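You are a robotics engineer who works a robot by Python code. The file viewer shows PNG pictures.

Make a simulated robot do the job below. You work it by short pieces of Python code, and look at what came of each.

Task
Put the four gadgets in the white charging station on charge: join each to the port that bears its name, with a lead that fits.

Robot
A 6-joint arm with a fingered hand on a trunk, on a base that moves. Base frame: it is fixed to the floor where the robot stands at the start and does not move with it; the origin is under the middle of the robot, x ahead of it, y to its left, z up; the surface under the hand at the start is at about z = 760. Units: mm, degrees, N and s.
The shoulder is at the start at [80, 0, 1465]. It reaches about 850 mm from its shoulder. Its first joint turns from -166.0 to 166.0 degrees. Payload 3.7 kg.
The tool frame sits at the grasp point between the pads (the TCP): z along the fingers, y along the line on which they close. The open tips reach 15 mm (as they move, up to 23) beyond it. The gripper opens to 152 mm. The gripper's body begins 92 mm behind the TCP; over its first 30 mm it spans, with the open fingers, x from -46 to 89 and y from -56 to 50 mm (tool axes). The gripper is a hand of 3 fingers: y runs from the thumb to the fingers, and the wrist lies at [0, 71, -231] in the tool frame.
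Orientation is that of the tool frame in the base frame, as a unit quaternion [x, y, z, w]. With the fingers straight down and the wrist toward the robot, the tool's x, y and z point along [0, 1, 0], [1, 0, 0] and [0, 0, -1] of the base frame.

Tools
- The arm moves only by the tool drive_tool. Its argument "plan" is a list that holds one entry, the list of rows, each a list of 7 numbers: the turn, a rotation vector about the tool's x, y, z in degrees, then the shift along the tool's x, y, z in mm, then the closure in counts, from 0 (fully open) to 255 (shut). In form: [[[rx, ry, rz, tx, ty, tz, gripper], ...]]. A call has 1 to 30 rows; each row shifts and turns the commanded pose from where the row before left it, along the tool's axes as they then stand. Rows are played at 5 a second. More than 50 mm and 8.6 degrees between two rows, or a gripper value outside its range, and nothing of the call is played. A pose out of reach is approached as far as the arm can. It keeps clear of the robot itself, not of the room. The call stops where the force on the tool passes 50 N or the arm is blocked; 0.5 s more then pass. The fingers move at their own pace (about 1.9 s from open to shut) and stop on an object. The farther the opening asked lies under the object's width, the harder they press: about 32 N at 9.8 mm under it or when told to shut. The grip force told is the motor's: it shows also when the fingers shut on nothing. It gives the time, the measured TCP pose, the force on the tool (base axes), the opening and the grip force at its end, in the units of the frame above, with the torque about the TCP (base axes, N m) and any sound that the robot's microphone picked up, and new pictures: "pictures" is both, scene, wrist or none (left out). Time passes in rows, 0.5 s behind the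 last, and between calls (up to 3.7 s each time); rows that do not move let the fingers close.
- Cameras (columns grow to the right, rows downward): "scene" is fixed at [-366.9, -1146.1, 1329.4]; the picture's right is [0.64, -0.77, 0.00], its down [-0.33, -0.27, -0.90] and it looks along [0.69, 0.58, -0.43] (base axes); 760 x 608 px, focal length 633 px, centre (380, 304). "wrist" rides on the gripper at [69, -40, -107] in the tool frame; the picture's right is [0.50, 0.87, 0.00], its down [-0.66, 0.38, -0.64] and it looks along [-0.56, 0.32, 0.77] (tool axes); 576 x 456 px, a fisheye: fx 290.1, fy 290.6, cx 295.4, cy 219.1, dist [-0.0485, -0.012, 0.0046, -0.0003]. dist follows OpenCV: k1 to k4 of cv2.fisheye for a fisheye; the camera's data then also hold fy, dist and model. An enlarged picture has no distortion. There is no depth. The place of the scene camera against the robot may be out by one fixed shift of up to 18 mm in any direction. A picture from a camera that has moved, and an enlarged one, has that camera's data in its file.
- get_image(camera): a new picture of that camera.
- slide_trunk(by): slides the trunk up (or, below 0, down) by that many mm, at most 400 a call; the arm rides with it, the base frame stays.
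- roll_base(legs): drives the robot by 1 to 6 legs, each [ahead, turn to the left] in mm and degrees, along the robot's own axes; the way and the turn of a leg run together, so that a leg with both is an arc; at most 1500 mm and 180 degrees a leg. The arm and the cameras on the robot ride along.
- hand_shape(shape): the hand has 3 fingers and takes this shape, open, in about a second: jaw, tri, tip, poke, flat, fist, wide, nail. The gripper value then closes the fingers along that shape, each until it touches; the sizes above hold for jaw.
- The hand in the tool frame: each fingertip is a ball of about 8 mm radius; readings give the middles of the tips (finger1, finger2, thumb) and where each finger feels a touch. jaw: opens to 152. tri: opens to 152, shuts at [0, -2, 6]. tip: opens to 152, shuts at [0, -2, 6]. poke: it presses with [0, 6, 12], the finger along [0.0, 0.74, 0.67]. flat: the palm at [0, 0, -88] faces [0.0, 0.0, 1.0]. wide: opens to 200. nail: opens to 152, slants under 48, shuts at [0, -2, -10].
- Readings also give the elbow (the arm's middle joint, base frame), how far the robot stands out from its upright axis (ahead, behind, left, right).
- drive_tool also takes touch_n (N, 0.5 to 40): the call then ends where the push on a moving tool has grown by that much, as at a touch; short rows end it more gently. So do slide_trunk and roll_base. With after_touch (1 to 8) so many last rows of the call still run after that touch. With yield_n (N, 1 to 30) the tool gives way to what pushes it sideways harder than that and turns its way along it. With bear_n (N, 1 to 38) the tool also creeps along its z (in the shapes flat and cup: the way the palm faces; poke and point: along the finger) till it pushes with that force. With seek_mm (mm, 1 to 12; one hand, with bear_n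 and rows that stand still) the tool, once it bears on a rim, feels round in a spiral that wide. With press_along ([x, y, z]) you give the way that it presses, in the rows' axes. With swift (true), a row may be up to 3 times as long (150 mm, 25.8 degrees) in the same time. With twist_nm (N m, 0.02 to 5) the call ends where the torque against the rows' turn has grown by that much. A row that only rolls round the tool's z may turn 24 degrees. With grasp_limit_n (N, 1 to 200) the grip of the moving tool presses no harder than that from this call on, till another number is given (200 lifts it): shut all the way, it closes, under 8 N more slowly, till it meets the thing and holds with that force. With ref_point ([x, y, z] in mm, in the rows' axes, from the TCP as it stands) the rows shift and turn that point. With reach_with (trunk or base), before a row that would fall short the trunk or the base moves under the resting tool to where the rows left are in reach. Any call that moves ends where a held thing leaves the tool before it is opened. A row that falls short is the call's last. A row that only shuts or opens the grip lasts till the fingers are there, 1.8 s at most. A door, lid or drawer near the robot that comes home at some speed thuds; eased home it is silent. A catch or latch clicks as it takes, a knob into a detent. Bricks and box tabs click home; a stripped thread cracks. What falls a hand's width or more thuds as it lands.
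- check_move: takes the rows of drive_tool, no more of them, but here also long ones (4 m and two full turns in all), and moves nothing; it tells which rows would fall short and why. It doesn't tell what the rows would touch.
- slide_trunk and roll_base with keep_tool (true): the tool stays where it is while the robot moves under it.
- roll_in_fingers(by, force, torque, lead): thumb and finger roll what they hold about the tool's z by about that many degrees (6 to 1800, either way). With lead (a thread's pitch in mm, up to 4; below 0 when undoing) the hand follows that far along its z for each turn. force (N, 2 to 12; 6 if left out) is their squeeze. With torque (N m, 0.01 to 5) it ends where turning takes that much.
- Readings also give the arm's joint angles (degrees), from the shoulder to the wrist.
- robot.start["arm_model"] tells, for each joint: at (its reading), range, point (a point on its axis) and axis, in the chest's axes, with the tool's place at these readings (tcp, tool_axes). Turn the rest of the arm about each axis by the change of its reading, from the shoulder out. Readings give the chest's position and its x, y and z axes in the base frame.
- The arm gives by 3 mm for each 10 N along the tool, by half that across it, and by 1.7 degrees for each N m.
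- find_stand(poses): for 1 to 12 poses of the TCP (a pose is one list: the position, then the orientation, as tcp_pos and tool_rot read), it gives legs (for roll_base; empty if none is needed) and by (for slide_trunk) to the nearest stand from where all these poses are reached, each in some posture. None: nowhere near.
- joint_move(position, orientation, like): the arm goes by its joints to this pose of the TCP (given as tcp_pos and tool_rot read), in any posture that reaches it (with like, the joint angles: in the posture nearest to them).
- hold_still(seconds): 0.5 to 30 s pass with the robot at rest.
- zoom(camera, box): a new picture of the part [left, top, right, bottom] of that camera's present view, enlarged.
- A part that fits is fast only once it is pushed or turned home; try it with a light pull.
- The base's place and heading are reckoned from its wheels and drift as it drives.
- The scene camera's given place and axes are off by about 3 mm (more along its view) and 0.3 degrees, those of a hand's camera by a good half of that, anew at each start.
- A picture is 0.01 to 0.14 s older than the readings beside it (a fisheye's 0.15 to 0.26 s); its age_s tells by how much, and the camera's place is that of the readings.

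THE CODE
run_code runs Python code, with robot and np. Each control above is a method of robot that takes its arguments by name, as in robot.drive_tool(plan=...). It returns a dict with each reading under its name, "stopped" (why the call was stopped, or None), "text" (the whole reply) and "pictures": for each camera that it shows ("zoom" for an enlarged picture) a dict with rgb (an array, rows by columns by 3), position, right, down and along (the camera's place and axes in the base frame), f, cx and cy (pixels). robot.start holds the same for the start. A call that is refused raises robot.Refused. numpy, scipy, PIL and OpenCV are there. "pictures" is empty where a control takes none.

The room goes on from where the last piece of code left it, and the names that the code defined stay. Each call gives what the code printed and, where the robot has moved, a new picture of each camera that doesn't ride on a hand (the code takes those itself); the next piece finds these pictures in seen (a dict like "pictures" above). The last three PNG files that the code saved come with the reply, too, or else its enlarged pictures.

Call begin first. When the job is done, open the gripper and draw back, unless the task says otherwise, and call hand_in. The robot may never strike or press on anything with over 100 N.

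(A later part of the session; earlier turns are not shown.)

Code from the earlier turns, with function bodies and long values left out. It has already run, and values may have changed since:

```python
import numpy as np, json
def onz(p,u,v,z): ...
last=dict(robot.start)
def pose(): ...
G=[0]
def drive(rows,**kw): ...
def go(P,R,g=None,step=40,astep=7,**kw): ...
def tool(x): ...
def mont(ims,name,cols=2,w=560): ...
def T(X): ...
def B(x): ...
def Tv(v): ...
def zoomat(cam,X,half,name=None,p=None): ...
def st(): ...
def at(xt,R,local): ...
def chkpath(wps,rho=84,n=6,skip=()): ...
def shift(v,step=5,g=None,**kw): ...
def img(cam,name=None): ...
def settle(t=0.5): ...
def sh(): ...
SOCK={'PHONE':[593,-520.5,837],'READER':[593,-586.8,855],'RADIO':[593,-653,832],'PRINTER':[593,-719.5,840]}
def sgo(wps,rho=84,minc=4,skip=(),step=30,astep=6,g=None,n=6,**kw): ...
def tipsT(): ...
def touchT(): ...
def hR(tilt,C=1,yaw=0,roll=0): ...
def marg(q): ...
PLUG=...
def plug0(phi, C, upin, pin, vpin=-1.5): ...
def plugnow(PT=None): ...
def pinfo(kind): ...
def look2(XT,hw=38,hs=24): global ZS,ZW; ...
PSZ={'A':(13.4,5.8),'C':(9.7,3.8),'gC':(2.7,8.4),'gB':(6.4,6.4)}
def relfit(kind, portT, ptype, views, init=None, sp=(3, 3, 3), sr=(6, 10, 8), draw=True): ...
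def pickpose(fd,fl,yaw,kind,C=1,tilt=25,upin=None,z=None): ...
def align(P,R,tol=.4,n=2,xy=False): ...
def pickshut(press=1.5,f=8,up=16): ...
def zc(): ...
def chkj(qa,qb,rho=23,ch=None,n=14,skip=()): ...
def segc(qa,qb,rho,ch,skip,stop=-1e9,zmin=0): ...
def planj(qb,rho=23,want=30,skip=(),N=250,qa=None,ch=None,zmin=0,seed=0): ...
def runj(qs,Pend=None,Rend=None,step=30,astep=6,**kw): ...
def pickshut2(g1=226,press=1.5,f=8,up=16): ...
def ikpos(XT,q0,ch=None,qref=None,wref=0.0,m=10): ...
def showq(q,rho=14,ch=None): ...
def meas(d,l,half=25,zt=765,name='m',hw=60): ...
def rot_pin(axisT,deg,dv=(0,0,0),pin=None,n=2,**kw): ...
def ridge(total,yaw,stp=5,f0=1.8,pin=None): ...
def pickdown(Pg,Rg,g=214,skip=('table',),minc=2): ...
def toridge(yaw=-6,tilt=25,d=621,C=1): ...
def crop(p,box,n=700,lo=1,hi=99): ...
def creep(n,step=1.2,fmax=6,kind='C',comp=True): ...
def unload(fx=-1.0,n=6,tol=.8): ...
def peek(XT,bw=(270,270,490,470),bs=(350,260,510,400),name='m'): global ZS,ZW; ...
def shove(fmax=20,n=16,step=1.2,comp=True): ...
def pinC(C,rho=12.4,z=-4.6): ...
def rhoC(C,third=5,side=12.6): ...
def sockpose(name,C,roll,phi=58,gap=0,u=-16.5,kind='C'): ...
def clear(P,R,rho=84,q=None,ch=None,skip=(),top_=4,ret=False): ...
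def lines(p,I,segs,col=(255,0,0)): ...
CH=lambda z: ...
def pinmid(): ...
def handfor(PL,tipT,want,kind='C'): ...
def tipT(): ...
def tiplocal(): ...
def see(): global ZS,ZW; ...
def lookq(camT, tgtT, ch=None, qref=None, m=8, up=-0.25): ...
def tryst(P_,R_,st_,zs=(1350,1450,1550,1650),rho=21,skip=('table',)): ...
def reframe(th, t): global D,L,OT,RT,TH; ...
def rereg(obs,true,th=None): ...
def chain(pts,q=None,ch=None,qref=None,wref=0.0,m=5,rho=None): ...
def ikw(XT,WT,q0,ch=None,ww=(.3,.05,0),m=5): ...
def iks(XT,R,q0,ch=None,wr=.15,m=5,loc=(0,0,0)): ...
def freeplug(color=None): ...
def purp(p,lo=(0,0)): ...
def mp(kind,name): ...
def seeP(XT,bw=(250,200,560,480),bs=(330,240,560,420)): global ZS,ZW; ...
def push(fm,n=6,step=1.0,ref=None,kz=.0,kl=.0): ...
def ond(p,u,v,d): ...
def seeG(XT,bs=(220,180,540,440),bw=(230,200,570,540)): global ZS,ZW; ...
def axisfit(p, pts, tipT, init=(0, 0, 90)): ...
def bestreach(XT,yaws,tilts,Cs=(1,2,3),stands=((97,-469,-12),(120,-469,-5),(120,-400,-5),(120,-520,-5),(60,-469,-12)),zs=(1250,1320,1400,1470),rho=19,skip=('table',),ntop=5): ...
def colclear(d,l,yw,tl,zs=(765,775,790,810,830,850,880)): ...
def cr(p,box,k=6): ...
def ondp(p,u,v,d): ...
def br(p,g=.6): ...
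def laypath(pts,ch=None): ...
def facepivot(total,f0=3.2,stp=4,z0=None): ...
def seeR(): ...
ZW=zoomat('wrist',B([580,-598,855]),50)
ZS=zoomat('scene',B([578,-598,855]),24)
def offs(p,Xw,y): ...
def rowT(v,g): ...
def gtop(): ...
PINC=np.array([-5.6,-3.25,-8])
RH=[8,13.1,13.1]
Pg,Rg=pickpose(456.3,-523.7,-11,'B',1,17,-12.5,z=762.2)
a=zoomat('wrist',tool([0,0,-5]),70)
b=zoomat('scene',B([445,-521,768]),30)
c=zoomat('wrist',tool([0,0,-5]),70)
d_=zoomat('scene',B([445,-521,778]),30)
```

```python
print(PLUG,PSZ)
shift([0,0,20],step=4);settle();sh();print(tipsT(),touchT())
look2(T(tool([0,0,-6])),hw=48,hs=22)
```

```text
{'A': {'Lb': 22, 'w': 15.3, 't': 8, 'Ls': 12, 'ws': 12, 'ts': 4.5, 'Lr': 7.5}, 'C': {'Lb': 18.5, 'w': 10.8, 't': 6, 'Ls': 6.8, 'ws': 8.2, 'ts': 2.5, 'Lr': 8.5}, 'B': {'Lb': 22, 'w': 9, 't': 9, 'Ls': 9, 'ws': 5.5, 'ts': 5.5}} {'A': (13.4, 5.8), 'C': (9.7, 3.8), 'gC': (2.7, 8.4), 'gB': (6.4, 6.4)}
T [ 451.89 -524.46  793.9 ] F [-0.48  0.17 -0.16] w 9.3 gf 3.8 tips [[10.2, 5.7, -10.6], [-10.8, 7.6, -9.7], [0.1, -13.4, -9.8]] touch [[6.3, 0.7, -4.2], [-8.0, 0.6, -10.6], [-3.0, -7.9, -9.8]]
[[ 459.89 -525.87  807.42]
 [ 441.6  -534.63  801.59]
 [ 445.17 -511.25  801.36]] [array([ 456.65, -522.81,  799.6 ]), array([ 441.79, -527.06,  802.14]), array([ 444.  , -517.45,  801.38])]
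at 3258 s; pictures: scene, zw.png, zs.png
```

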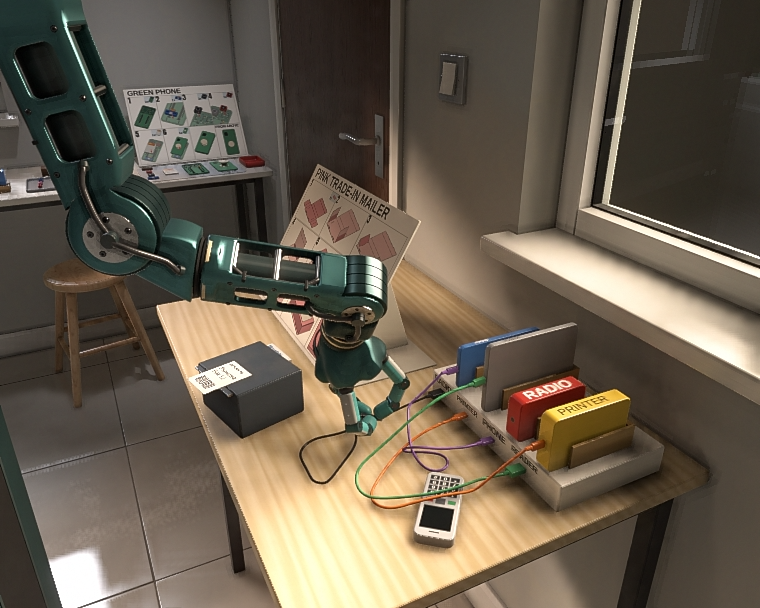

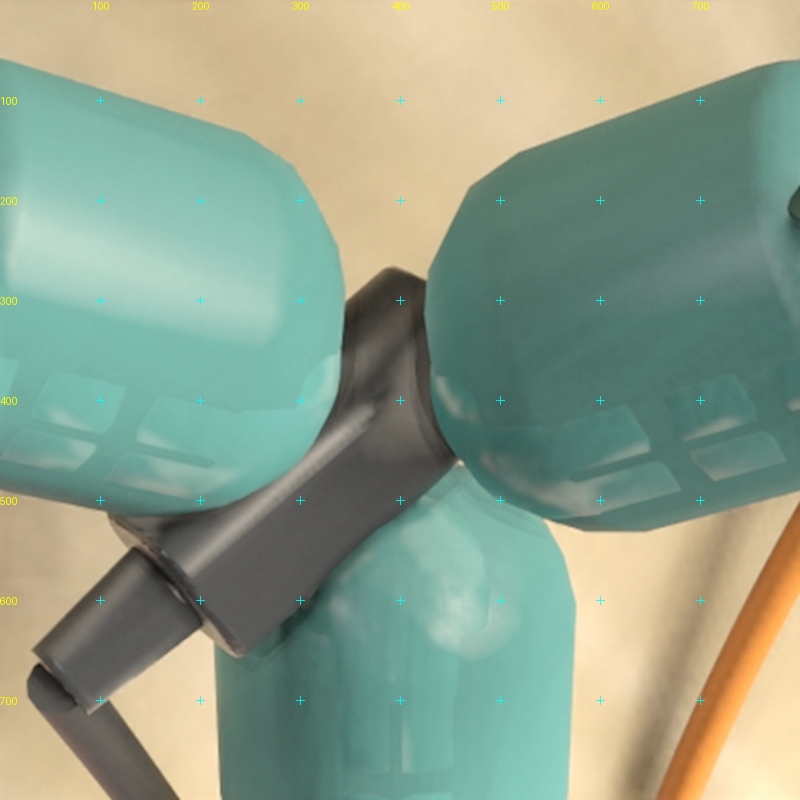

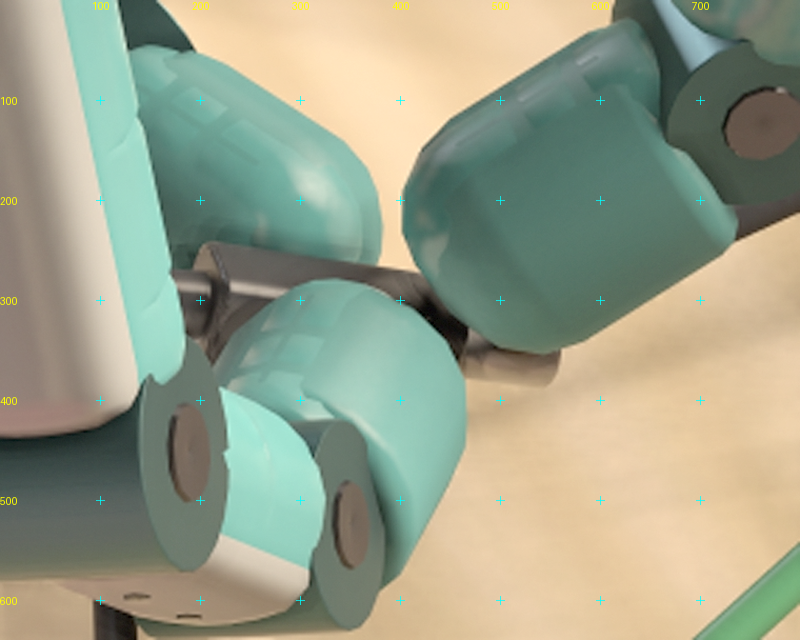

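```python
PLUG['B'].update(Lb=22.5,w=9.6,t=9.6,Ls=9.3,Lr=8.5)
PLG=plug0(34,1,-12,PINC,0)
PLG,off,ang=relfit('B',SOCK['RADIO'],'gB',[(ZW,{},{'br_tl':(168,588),'br_tr':(240,655),'br_bl':(110,518),'bf_bl':(390,268),'relief':(62,685)}),(ZS,{},{'tip':(553,362),'br_tl':(215,243),'br_tr':(232,290)})],sp=(5,5,5),sr=(15,15,15))
pinfo('B')
Xt,Rt=PLG
for t in last['fingertips']: print(Rt.T@(np.array(t)-Xt))
print('tool z in plug',Rt.T@[0,0,1])
```

```text
tip-port [-129.97  124.97  -40.29] yaw,pitch,roll [-14.46 -18.11  -3.56] maxres 7.3 camoff [array([0.04, 1.82, 0.71]), array([ 0.03, -1.55, -0.32])]
tip [ 463.03 -528.03  791.71] yaw,pitch,roll [-14.46 -18.11  -3.56]
[ 1.02  0.45 13.87]
[-11.92 -11.93   2.72]
[-14.12  11.62   3.21]
tool z in plug [ 0.57  0.07 -0.82]
at 3258 s; pictures: m.png
```

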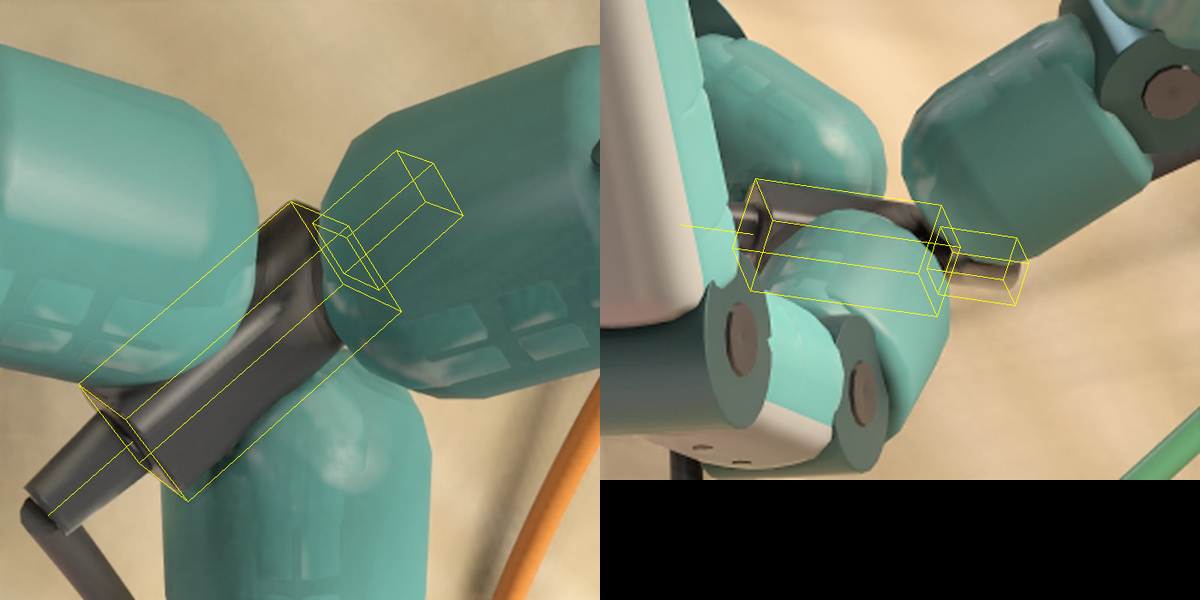

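```python
R_=hR(35,1,yaw=-2)
sgo([(at([450,-520,830],pose()[1],PINC),pose()[1]),(at([500,-518,892],R_,PINC),R_)],rho=RH,step=12,astep=3,skip=('table',))
settle();sh();st();print(last['chest position'])
print(chkpath([(at([620,-520.8,892],hR(35,1,yaw=0),PINC),hR(35,1,yaw=0)),(at([620,-520.8,882],hR(60,1,yaw=0),PINC),hR(60,1,yaw=0))],rho=RH,skip=('table',)))
a=zoomat('scene',B([500,-540,820]),110);b=img('wrist')
mont([a,b],'m',w=700)
```

```text
worst ((53.2, 'disp2', 'f3.1.1.0'), array([ 452.97, -524.  ,  798.95])) ikerr 0.0 q [  7.82   1.06   0.    93.53  35.82 -93.84  34.23]
T [ 511.07 -517.52  890.8 ] F [-0.21 -0.18  0.01] w 9.3 gf 3.2 tips [[10.2, 5.7, -10.6], [-10.8, 7.6, -9.7], [0.1, -13.4, -9.8]] touch [[5.8, 0.8, -3.9], [-8.5, 0.7, -9.7], [-3.5, -7.2, -9.2]]
T [ 511.07 -517.52  890.8 ] zdir [ 0.57 -0.02 -0.82] ydir [ 0.38 -0.88  0.29] F [-0.13 -0.33 -0.6 ] w 9.3 gf 3.2 q [7.4, 1.0, 0.0, 94.0, 35.8, -94.0, 34.8]
[-306.8, -374.1, 1452.8]
worst ((2.9, 'gPHONE', 'f3.0.0.0'), array([ 630.17, -520.81,  883.61])) ikerr 0.0 q [  6.33  11.48   0.    64.86  50.24 -63.23   4.5 ]
(2.9, np.float64(1.4000342372322426e-11))
at 3261 s; pictures: scene, m.png
```

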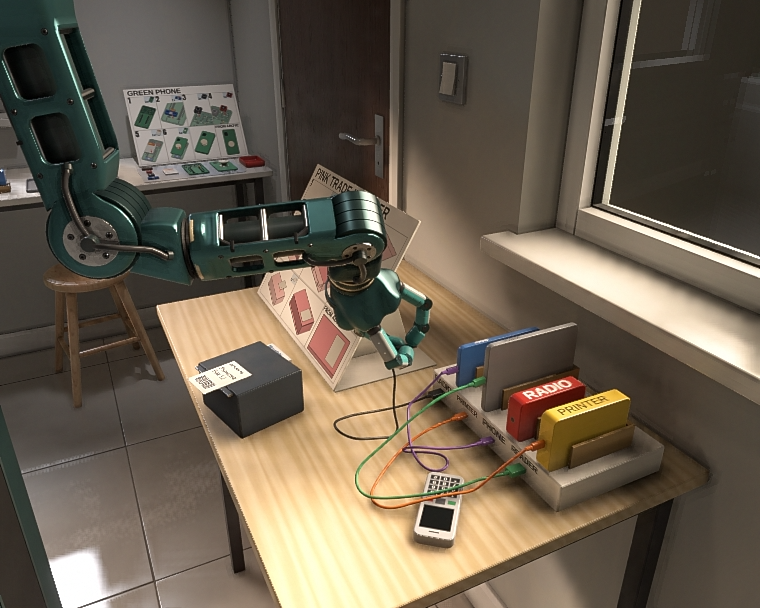

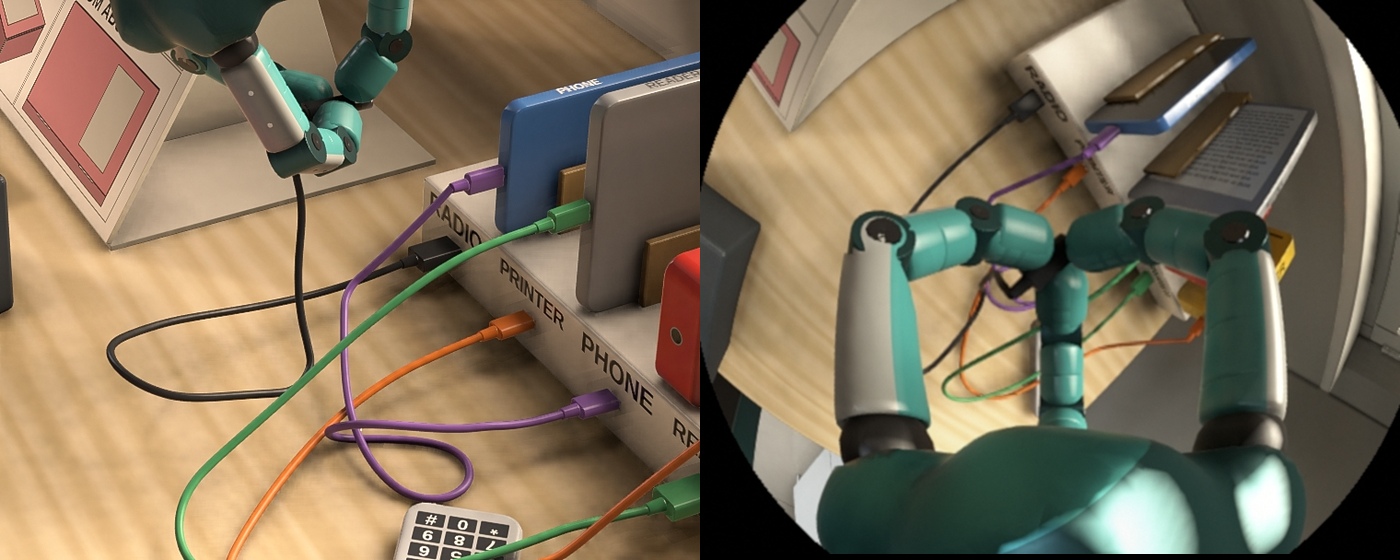

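```python
R_=hR(35,1,yaw=0)
sgo([(at([618,-520.8,893],R_,PINC),R_)],rho=RH,step=12,astep=3,skip=('table',))
go(at([618,-520.8,887],R_,PINC),R_,step=3);align(at([618,-520.8,887],R_,PINC),R_,xy=True)
sh();pinfo('B')
look2(T(tool([0,0,-6])),hw=60,hs=24)
```

```text
worst ((7.6, 'gREADER', 'f2.1.1.0'), array([ 627.89, -520.81,  890.16])) ikerr 0.0 q [  3.08  22.42   0.    63.98  35.81 -85.6   31.66]
T [ 627.23 -521.28  885.7 ] F [-0.11 -0.02  0.43] w 9.3 gf 3.3 tips [[10.2, 5.7, -10.6], [-10.8, 7.6, -9.7], [0.1, -13.4, -9.8]] touch [[6.0, 0.4, -4.0], [-8.3, 1.3, -9.3], [-3.1, -7.6, -9.7]]
tip [ 638.94 -522.61  887.34] yaw,pitch,roll [-3.06  0.5  -2.56]
at 3267 s; pictures: scene, zw.png, zs.png
```

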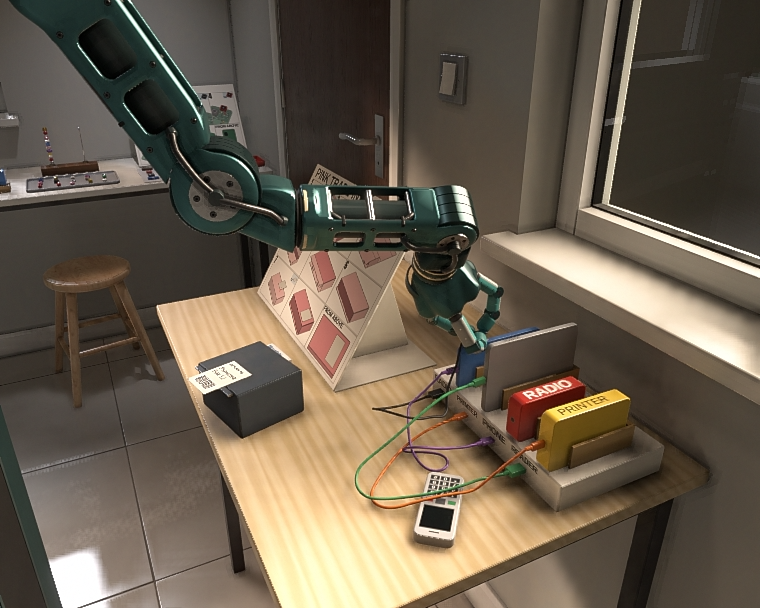

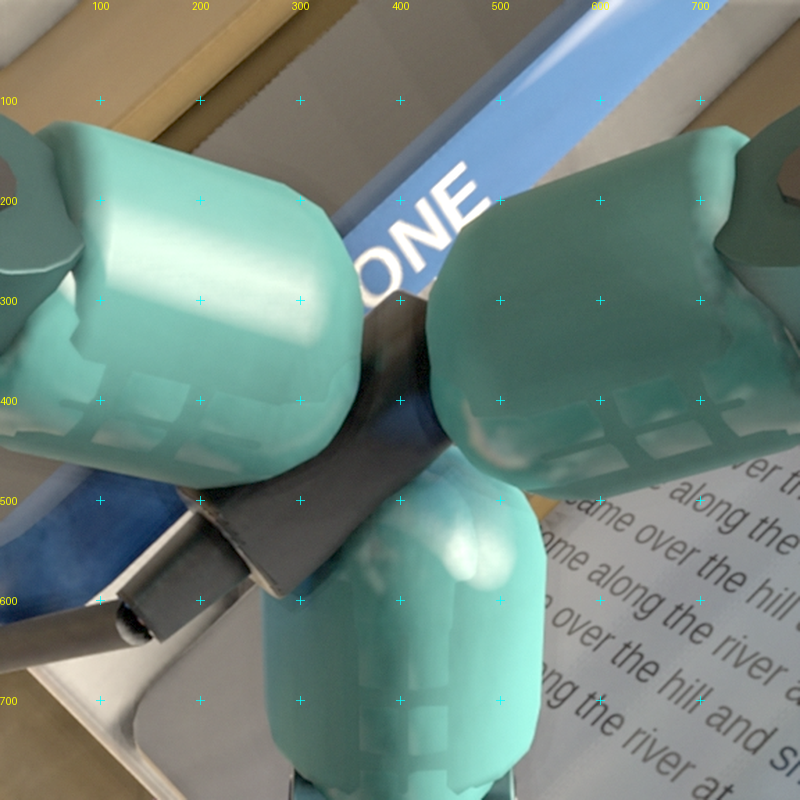

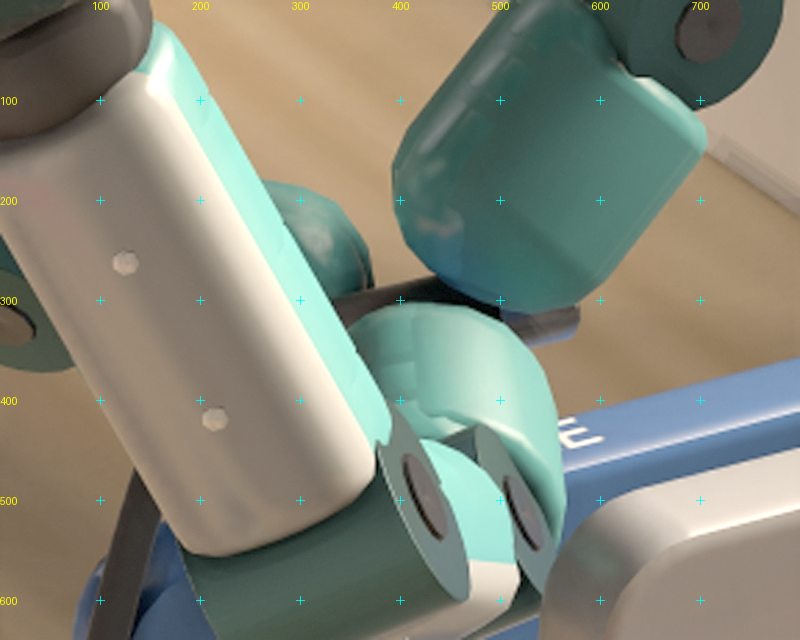

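```python
k=ZW['rgb'].shape[1]/800
for uv in [(420,235),(600,70),(660,20)]:
    print(T(onz(ZW,uv[0]*k,uv[1]*k,874)))
X,Rp=plugnow();print(T(X),T(X+Rp@[-22,0,0]))
shift([0,0,-12],step=.7,touch_n=1.2);settle();sh();print('pinch',T(tool(PINC)));pinfo('B')
```

```text
[ 637.53 -521.88  874.  ]
[ 658.53 -522.26  874.  ]
[ 665.57 -522.74  874.  ]
[ 629.65 -522.11  887.26] [ 607.69 -520.94  887.07]
STOP: stopped in row 17: the force on the tool changed by as much as was asked; the commanded pose now lies on the row's line, as far along as the tool got []
T [ 627.82 -521.97  876.6 ] F [-0.11 -0.43  0.62] w 9.3 gf 3.9 tips [[10.2, 5.7, -10.6], [-10.8, 7.6, -9.7], [0.1, -13.4, -9.8]] touch [[5.5, 1.5, -4.6], [-7.4, 1.2, -8.1], [-3.0, -6.8, -9.1]]
pinch [ 617.91 -521.95  879.37]
tip [ 639.53 -523.3   878.24] yaw,pitch,roll [-3.06  0.5  -2.56]
at 3272 s; pictures: scene
```

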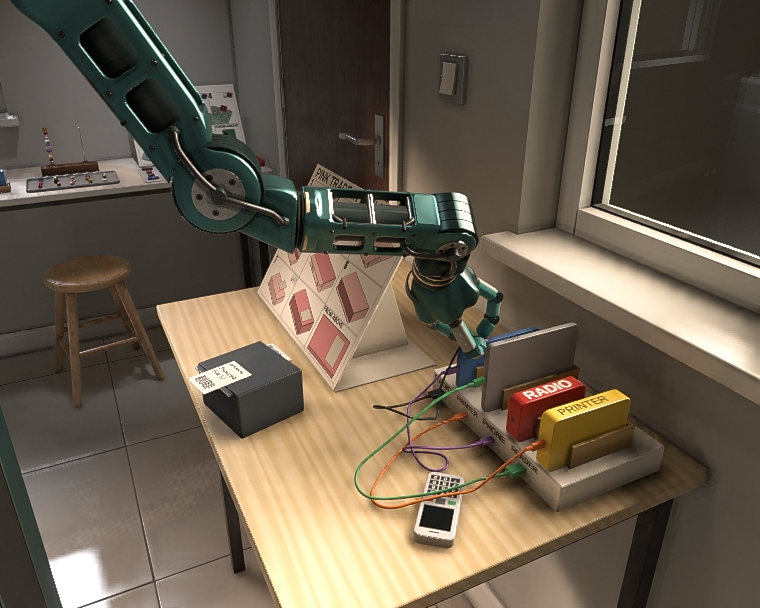

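```python
drive([[0,0,0,0,0,0,255]]*2,grasp_limit_n=1);settle();sh()
for i in range(6):
    if Tv(last['mean force'])[2]>2.6: break
    shift([0,0,-.6],step=.6);settle();sh()
print(T(tool(PINC)))
ridge(15,-2,f0=4)
look2(T(tool([0,0,-6])),hw=60,hs=24)
```

```text
T [ 627.74 -522.02  876.9 ] F [-0.13 -0.09  1.33] w 9.7 gf 0.8 tips [[9.7, 5.9, -9.5], [-10.8, 7.6, -9.7], [0.1, -13.4, -9.8]] touch [None, [-7.9, 0.5, -7.0], [-4.2, -8.7, -9.5]]
T [ 627.74 -522.02  876.9 ] F [-0.24  0.25  1.56] w 9.8 gf 1.0 tips [[11.0, 5.5, -10.1], [-10.8, 7.6, -9.7], [0.1, -13.4, -9.8]] touch [None, [-8.6, -0.5, -7.0], [-3.8, -7.3, -10.6]]
T [ 627.66 -522.08  876.6 ] F [-0.07 -0.2   2.31] w 9.7 gf 1.4 tips [[11.0, 5.5, -10.1], [-10.6, 6.1, -9.8], [0.1, -13.4, -9.8]] touch [None, [-8.5, 0.3, -5.9], [-2.3, -8.2, -9.4]]
T [ 627.82 -521.97  876.1 ] F [ 0.44 -0.28  4.49] w 9.9 gf 0.8 tips [[11.0, 5.5, -10.1], [-10.6, 6.1, -9.8], [-0.9, -13.4, -8.9]] touch [[5.3, 3.6, -4.6], [-8.0, 0.0, -5.9], [-3.1, -8.7, -9.8]]
[ 617.9  -521.93  878.83]
40 [ 617.58 -521.91  878.82] F [-0.27 -0.46  2.62] 9.8 0.9 [None, [-7.7, 0.9, -7.2], [-4.6, -7.7, -9.2]]
46 [ 617.85 -519.68  878.29] F [-0.11  0.17  3.42] 9.8 1.1 [None, [-7.9, 0.1, -7.3], [-3.6, -8.0, -6.9]]
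50 [ 617.53 -519.65  877.71] F [-0.32 -0.17  2.46] 9.6 0.4 [None, [-8.1, 0.0, -5.8], [-3.2, -8.2, -7.5]]
at 3279 s; pictures: scene, zw.png, zs.png
```

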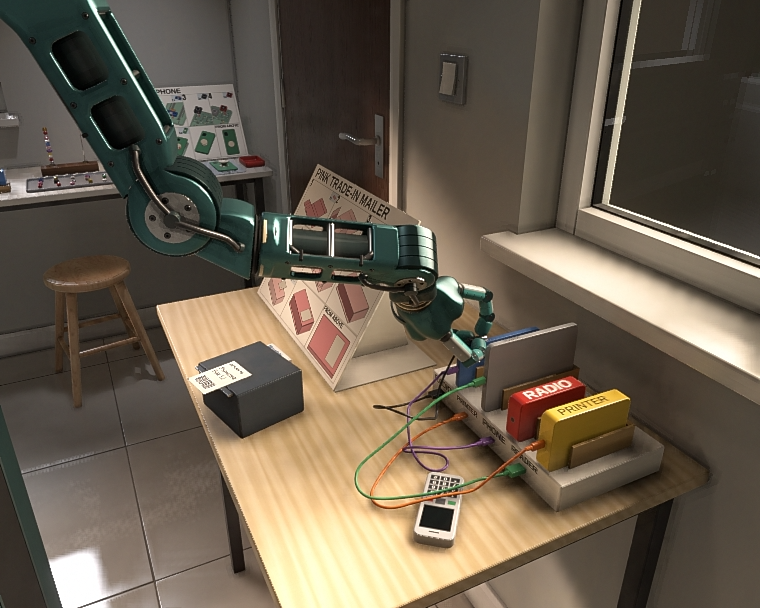

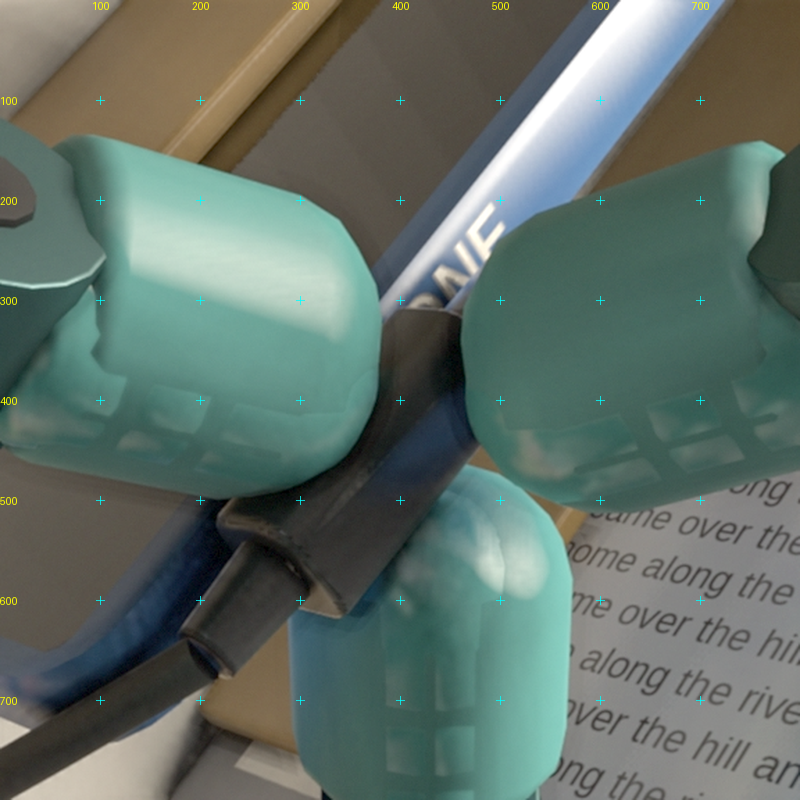

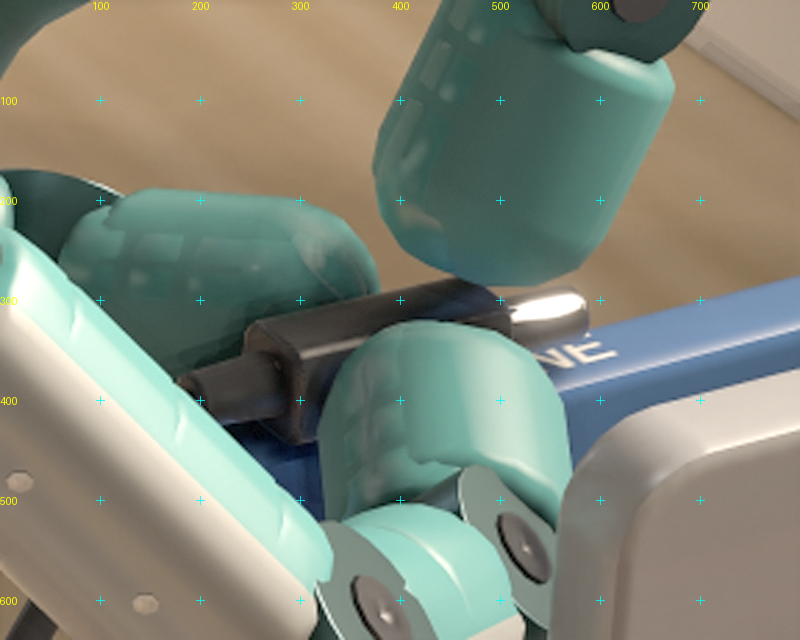

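```python
ridge(12,-2,stp=4,f0=2.8)
print(tipsT())
look2(T(tool([0,0,-6])),hw=60,hs=24)
```

```text
54 [ 617.38 -519.76  877.4 ] F [-0.62 -0.22  2.46] 9.6 1.4 [None, [-6.9, 0.6, -5.9], [-3.6, -8.4, -6.3]]
58 [ 616.12 -520.32  877.9 ] F [-0.03  0.15  3.53] 9.6 0.9 [None, [-8.4, 0.1, -5.8], [-4.1, -8.1, -7.2]]
62 [ 616.43 -520.05  877.69] F [-0.02 -0.43  3.28] 9.6 1.2 [None, [-7.9, -0.3, -6.1], [-4.2, -8.3, -6.8]]
[[ 623.29 -519.14  895.26]
 [ 614.49 -531.34  878.5 ]
 [ 615.53 -509.77  878.15]]
at 3283 s; pictures: scene, zw.png, zs.png
```

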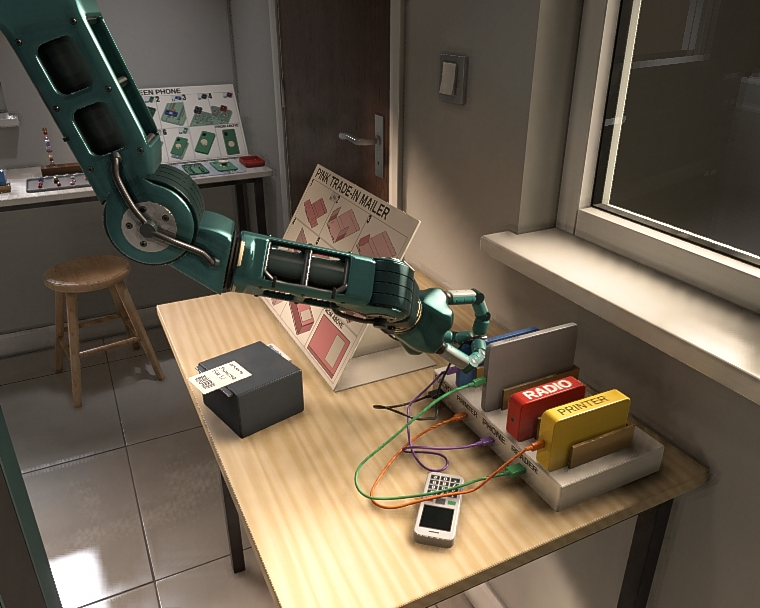

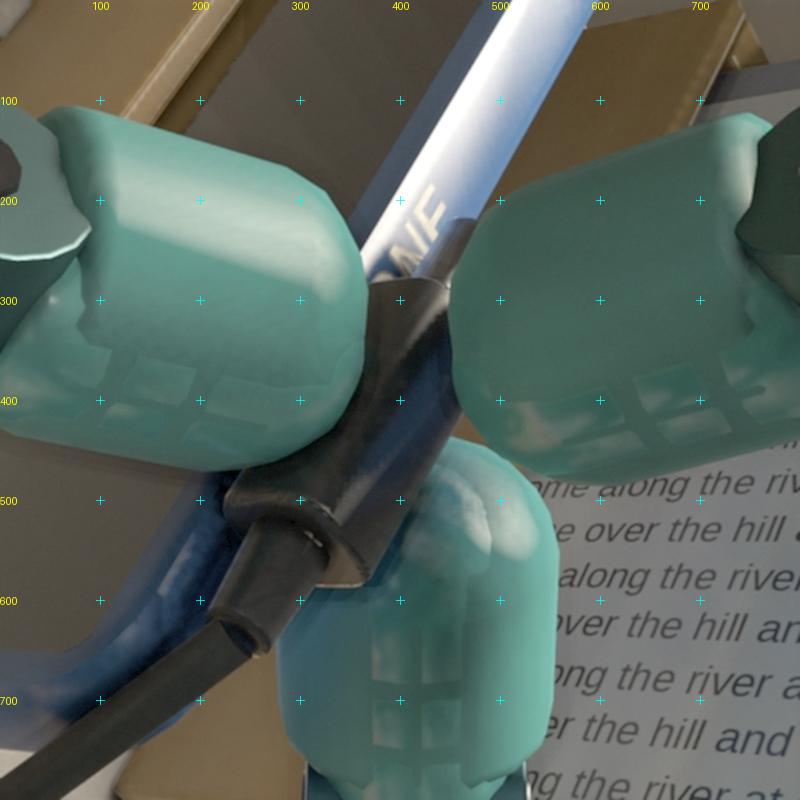

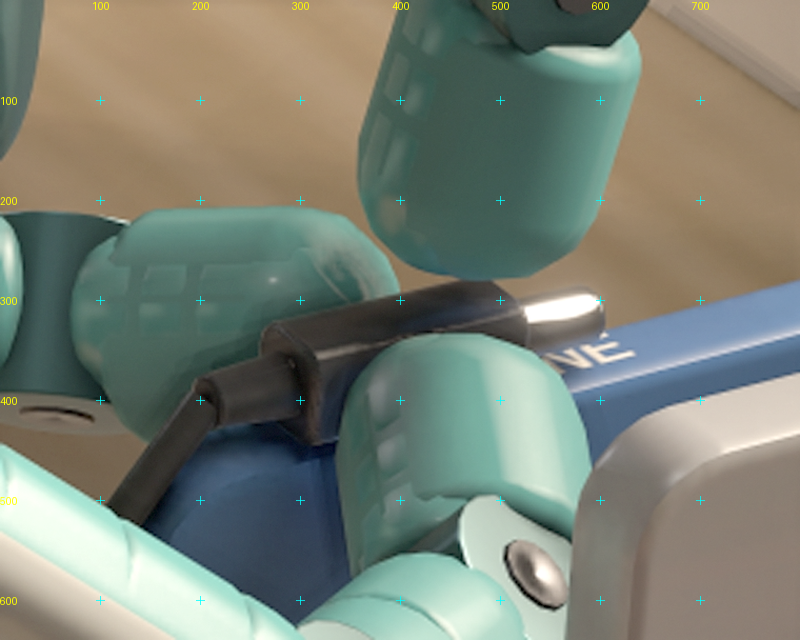

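```python
S_=np.array(SOCK['RADIO'],float)
for tilt in (62,68,74):
  for upin in (-13,):
    PL=plug0(tilt,1,upin,PINC,-1)
    for roll in (0,25,-25,60,-60):
        for ins in (4,9.3):
            P_,R_=handfor(PL,S_+[ins,0,0],(0,0,roll),'B')
            print(tilt,roll,ins,clear(P_,R_,RH,top_=3))
```

```text
62 0 4 [(-0.4, 'gRADIO', 'f1.0.1.0'), (20.1, 'pO2', 'f2.1.0.3'), (25.1, 'station', 'f3.0.0.0')]
62 0 9.3 [(-5.7, 'gRADIO', 'f1.0.1.0'), (17.6, 'pO2', 'f2.1.0.3'), (22.3, 'station', 'f3.0.0.3')]
62 25 4 [(-0.4, 'gRADIO', 'f1.0.1.0'), (20.0, 'station', 'f2.0.0.3'), (21.4, 'pG', 'f2.1.0.3')]
62 25 9.3 [(-5.6, 'gRADIO', 'f1.0.1.0'), (15.8, 'station', 'f2.0.0.7'), (20.3, 'pG2', 'f3.1.0.3')]
62 -25 4 [(-0.0, 'gRADIO', 'f1.0.1.0'), (20.0, 'station', 'f3.0.0.3'), (21.3, 'pO2', 'f2.1.0.3')]
62 -25 9.3 [(-5.0, 'gRADIO', 'f1.0.1.0'), (15.8, 'station', 'f3.0.0.7'), (19.0, 'pO2', 'f2.1.0.3')]
62 60 4 [(2.9, 'gRADIO', 'f1.0.0.3'), (6.4, 'pO2', 'f1.1.0.7'), (9.3, 'gPRINTER', 'f1.1.0.7')]
62 60 9.3 [(-2.0, 'gRADIO', 'f1.0.0.3'), (4.0, 'gPRINTER', 'f1.1.0.7'), (6.4, 'pO2', 'f1.1.0.7')]
62 -60 4 [(-4.7, 'pG2', 'f1.1.1.0'), (3.6, 'gRADIO', 'f1.0.0.3'), (10.9, 'gREADER', 'f1.1.0.7')]
62 -60 9.3 [(-4.7, 'pG2', 'f1.1.1.0'), (-1.5, 'gRADIO', 'f1.0.0.0'), (6.2, 'gREADER', 'f1.1.0.7')]
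68 0 4 [(3.4, 'gRADIO', 'f1.0.1.0'), (20.3, 'pO2', 'f2.1.0.3'), (24.8, 'station', 'f3.0.0.3')]
68 0 9.3 [(-1.9, 'gRADIO', 'f1.0.1.0'), (18.0, 'pO2', 'f2.1.0.3'), (21.6, 'station', 'f3.0.0.7')]
68 25 4 [(3.4, 'gRADIO', 'f1.0.1.0'), (19.0, 'pG', 'f2.1.0.3'), (19.4, 'station', 'f2.0.0.7')]
68 25 9.3 [(-1.8, 'gRADIO', 'f1.0.1.0'), (15.0, 'station', 'f2.0.0.7'), (18.1, 'pG', 'f2.1.0.3')]
68 -25 4 [(3.7, 'gRADIO', 'f1.0.1.0'), (19.4, 'station', 'f3.0.0.7'), (20.1, 'pO2', 'f2.1.0.3')]
68 -25 9.3 [(-1.4, 'gRADIO', 'f1.0.1.0'), (15.0, 'station', 'f3.0.0.7'), (17.8, 'pO2', 'f2.1.0.3')]
68 60 4 [(5.1, 'gRADIO', 'f1.0.0.3'), (6.5, 'pO2', 'f1.1.0.7'), (9.0, 'handset', 'f2.2.0.3')]
68 60 9.3 [(-0.1, 'gRADIO', 'f1.0.0.0'), (6.4, 'pO2', 'f1.1.0.7'), (7.5, 'pG', 'f2.1.0.7')]
68 -60 4 [(-2.0, 'pG2', 'f1.1.1.0'), (5.2, 'gRADIO', 'f1.0.0.0'), (14.4, 'table', 'f3.1.1.0')]
68 -60 9.3 [(-4.9, 'pG2', 'f1.1.1.0'), (-0.1, 'gRADIO', 'f1.0.0.0'), (11.0, 'station', 'f3.0.0.7')]
74 0 4 [(6.7, 'gRADIO', 'f1.0.0.0'), (20.7, 'pO2', 'f2.1.0.3'), (24.2, 'station', 'f3.0.0.7')]
74 0 9.3 [(1.4, 'gRADIO', 'f1.0.0.0'), (18.5, 'pO2', 'f2.1.0.3'), (20.5, 'station', 'f3.0.0.7')]
74 25 4 [(6.7, 'gRADIO', 'f1.0.0.0'), (16.6, 'pG', 'f2.1.0.3'), (18.6, 'station', 'f2.0.0.7')]
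74 25 9.3 [(1.4, 'gRADIO', 'f1.0.0.0'), (14.1, 'station', 'f2.0.0.7'), (14.8, 'pG', 'f2.1.0.7')]
74 -25 4 [(6.7, 'gRADIO', 'f1.0.0.0'), (18.6, 'station', 'f3.0.0.7'), (18.8, 'pO2', 'f2.1.0.3')]
74 -25 9.3 [(1.4, 'gRADIO', 'f1.0.0.0'), (14.1, 'station', 'f3.0.0.7'), (16.5, 'pO2', 'f2.1.0.3')]
74 60 4 [(4.6, 'handset', 'f2.2.0.3'), (6.7, 'gRADIO', 'f1.0.0.0'), (8.0, 'pO2', 'f1.1.0.7')]
74 60 9.3 [(1.4, 'gRADIO', 'f1.0.0.0'), (6.7, 'pO2', 'f1.1.0.7'), (7.2, 'handset', 'f2.2.0.3')]
74 -60 4 [(3.1, 'pG2', 'f1.1.0.7'), (6.7, 'gRADIO', 'f1.0.0.0'), (12.0, 'table', 'f3.1.1.0')]
74 -60 9.3 [(-0.5, 'pG2', 'f1.1.1.0'), (1.4, 'gRADIO', 'f1.0.0.0'), (10.4, 'station', 'f3.0.0.7')]
at 3283 s; pictures: none, as the robot has not moved
```

```python
x=T(tool(PINC));R_=hR(73,1,yaw=0)
print(chkpath([(at(x,R_,PINC),R_)],rho=RH,skip=('table','gPHONE')))
print(clear(at(x,R_,PINC),R_,RH,top_=4))
ridge(10.5,-2,stp=3.5,f0=2.8)
print(tipsT())
look2(T(tool([0,0,-6])),hw=60,hs=24)
```

```text
worst ((2.9, 'pG2', 'f2.1.1.0'), array([ 625.97, -520.06,  881.54])) ikerr 0.0 q [  7.81  10.04   0.    55.56  67.04 -53.45 -20.29]
(2.9, np.float64(5.369345653196464e-12))
[(-0.8, 'gPHONE', 'f2.0.0.0'), (2.9, 'pG2', 'f2.1.1.0'), (10.5, 'gREADER', 'f2.1.0.7'), (27.9, 'pP2', 'f2.0.1.0')]
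66 [ 617.6  -521.52  877.04] F [ 0.16 -0.35  3.29] 9.6 0.4 [None, [-9.4, -0.5, -5.7], [-3.9, -7.8, -7.3]]
69 [ 617.14 -520.25  877.47] F [-0.02 -0.13  0.98] 9.4 1.5 [None, [-7.9, 0.8, -9.5], [-4.1, -6.5, -10.2]]
73 [ 617.24 -520.81  876.8 ] F [-0.4  -0.11  2.44] 9.4 0.9 [None, [-9.3, -0.2, -6.8], [-3.3, -6.9, -9.9]]
[[ 620.84 -519.69  895.31]
 [ 615.13 -532.09  877.4 ]
 [ 615.2  -510.14  876.34]]
at 3286 s; pictures: scene, zw.png, zs.png
```

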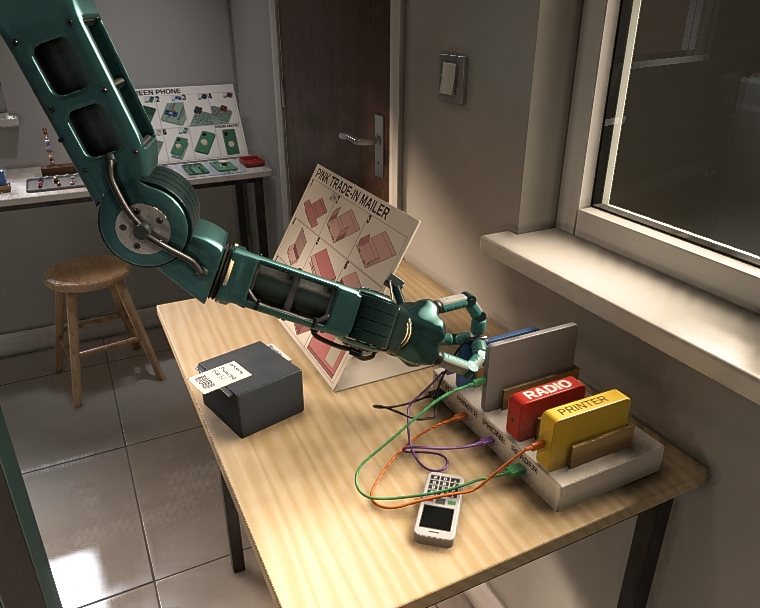

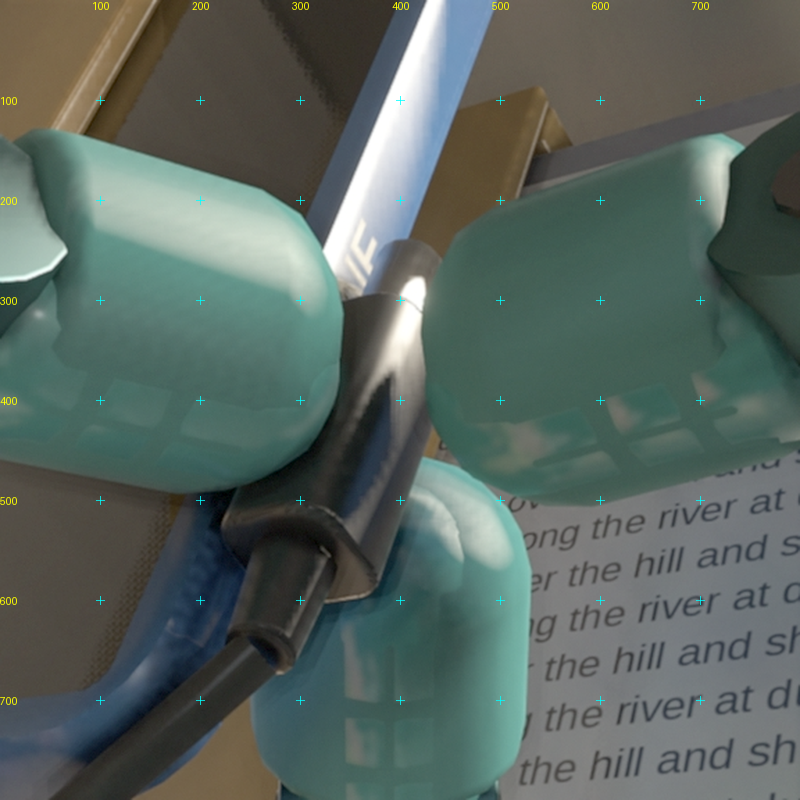

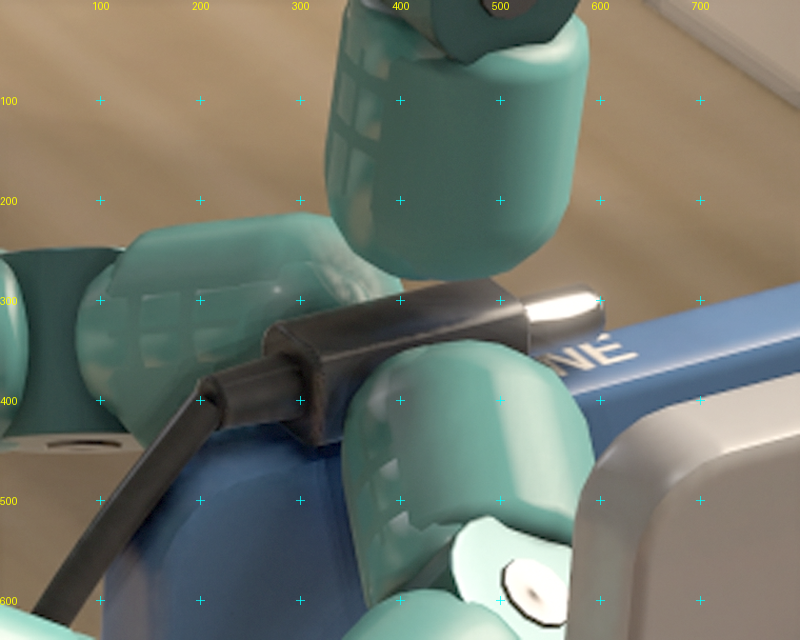

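```python
drive([[0,0,0,0,0,0,255]]*3,grasp_limit_n=3);settle();sh()
shift([0,0,4],step=1);drive([[0,0,0,0,0,0,255]]*3,grasp_limit_n=5);settle();sh()
shift([0,0,14],step=3);settle();sh()
shift([-75,0,5],step=8);settle();sh();print(tipsT(),touchT())
look2(T(tool([0,0,-6])),hw=48,hs=22)
```

```text
T [ 626.81 -520.84  880.5 ] F [-0.08 -0.03  2.73] w 8.9 gf 3.4 tips [[9.2, 4.9, -11.0], [-11.5, 6.4, -10.0], [-0.5, -13.2, -9.4]] touch [None, [-7.0, 0.6, -6.1], [-4.2, -7.5, -9.3]]
T [ 627.11 -520.76  884.5 ] F [ 0.33  0.02 -0.21] w 8.6 gf 3.4 tips [[9.2, 4.9, -11.0], [-11.5, 6.4, -10.0], [-0.5, -13.2, -9.4]] touch [None, [-7.4, 0.7, -11.0], [-3.3, -7.5, -10.0]]
T [ 625.94 -520.11  897.9 ] F [-0.19  0.19 -0.16] w 9.2 gf 3.0 tips [[9.2, 4.9, -11.0], [-11.3, 5.7, -9.9], [-0.5, -13.2, -9.4]] touch [None, [-7.8, 0.4, -9.7], [-2.7, -8.2, -10.0]]
T [ 554.36 -521.01  901.  ] F [-0.47 -0.16 -0.03] w 9.0 gf 2.3 tips [[9.2, 4.9, -11.0], [-10.5, 7.2, -10.3], [-0.5, -13.2, -9.4]] touch [None, [-7.0, 0.9, -10.1], [-3.4, -8.6, -9.2]]
[[ 546.96 -520.34  914.21]
 [ 542.79 -532.43  899.03]
 [ 543.4  -509.8   896.87]] [None, array([ 543.01, -525.23,  898.72]), array([ 543.48, -515.24,  896.71])]
at 3295 s; pictures: scene, zw.png, zs.png
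```

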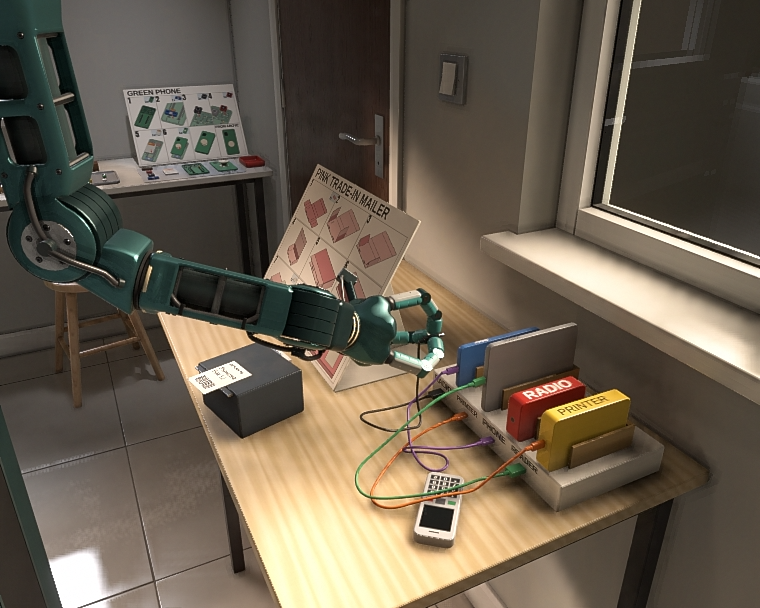

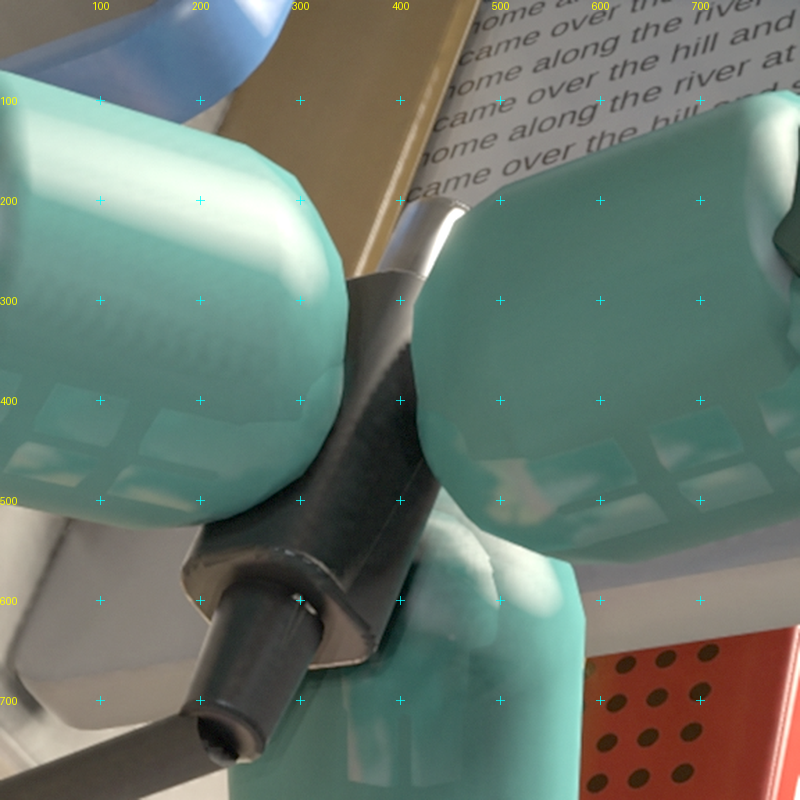

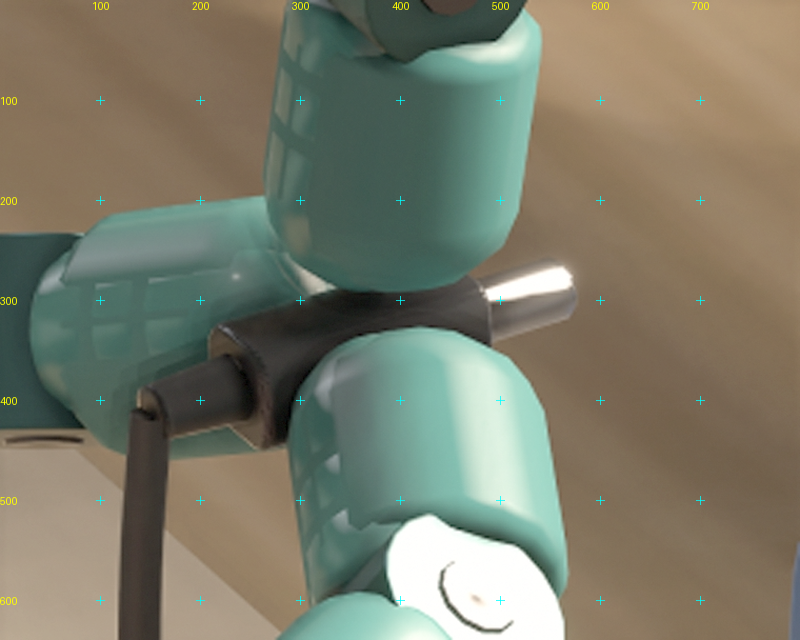

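```python
PLG=plug0(71,1,-13,PINC,-1)
PLG,off,ang=relfit('B',SOCK['RADIO'],'gB',[(ZW,{},{'br_tl':(303,551),'br_tr':(380,657),'br_bl':(180,572),'relief':(232,735),'tip':(444,220)}),(ZS,{},{'tip':(566,286),'br_tl':(215,323),'br_tr':(266,370),'br_br':(268,450),'relief':(153,412)})],sp=(5,5,5),sr=(15,15,15))
pinfo('B')
Xt,Rt=PLG
for t in last['fingertips']: print(Rt.T@(np.array(t)-Xt))
print('tool z in plug',Rt.T@[0,0,1])
```

```text
tip-port [-27.42 132.19  69.3 ] yaw,pitch,roll [ 0.08  3.23 -0.13] maxres 2.3 camoff [array([-0.17,  0.26,  0.37]), array([ 0.53, -0.33, -0.92])]
tip [ 565.58 -520.81  901.3 ] yaw,pitch,roll [ 0.08  3.23 -0.13]
[-8.56  0.46 13.94]
[-13.6  -11.58  -1.01]
[-13.08  11.05  -3.15]
tool z in plug [ 0.94 -0.01 -0.35]
at 3295 s; pictures: m.png
```

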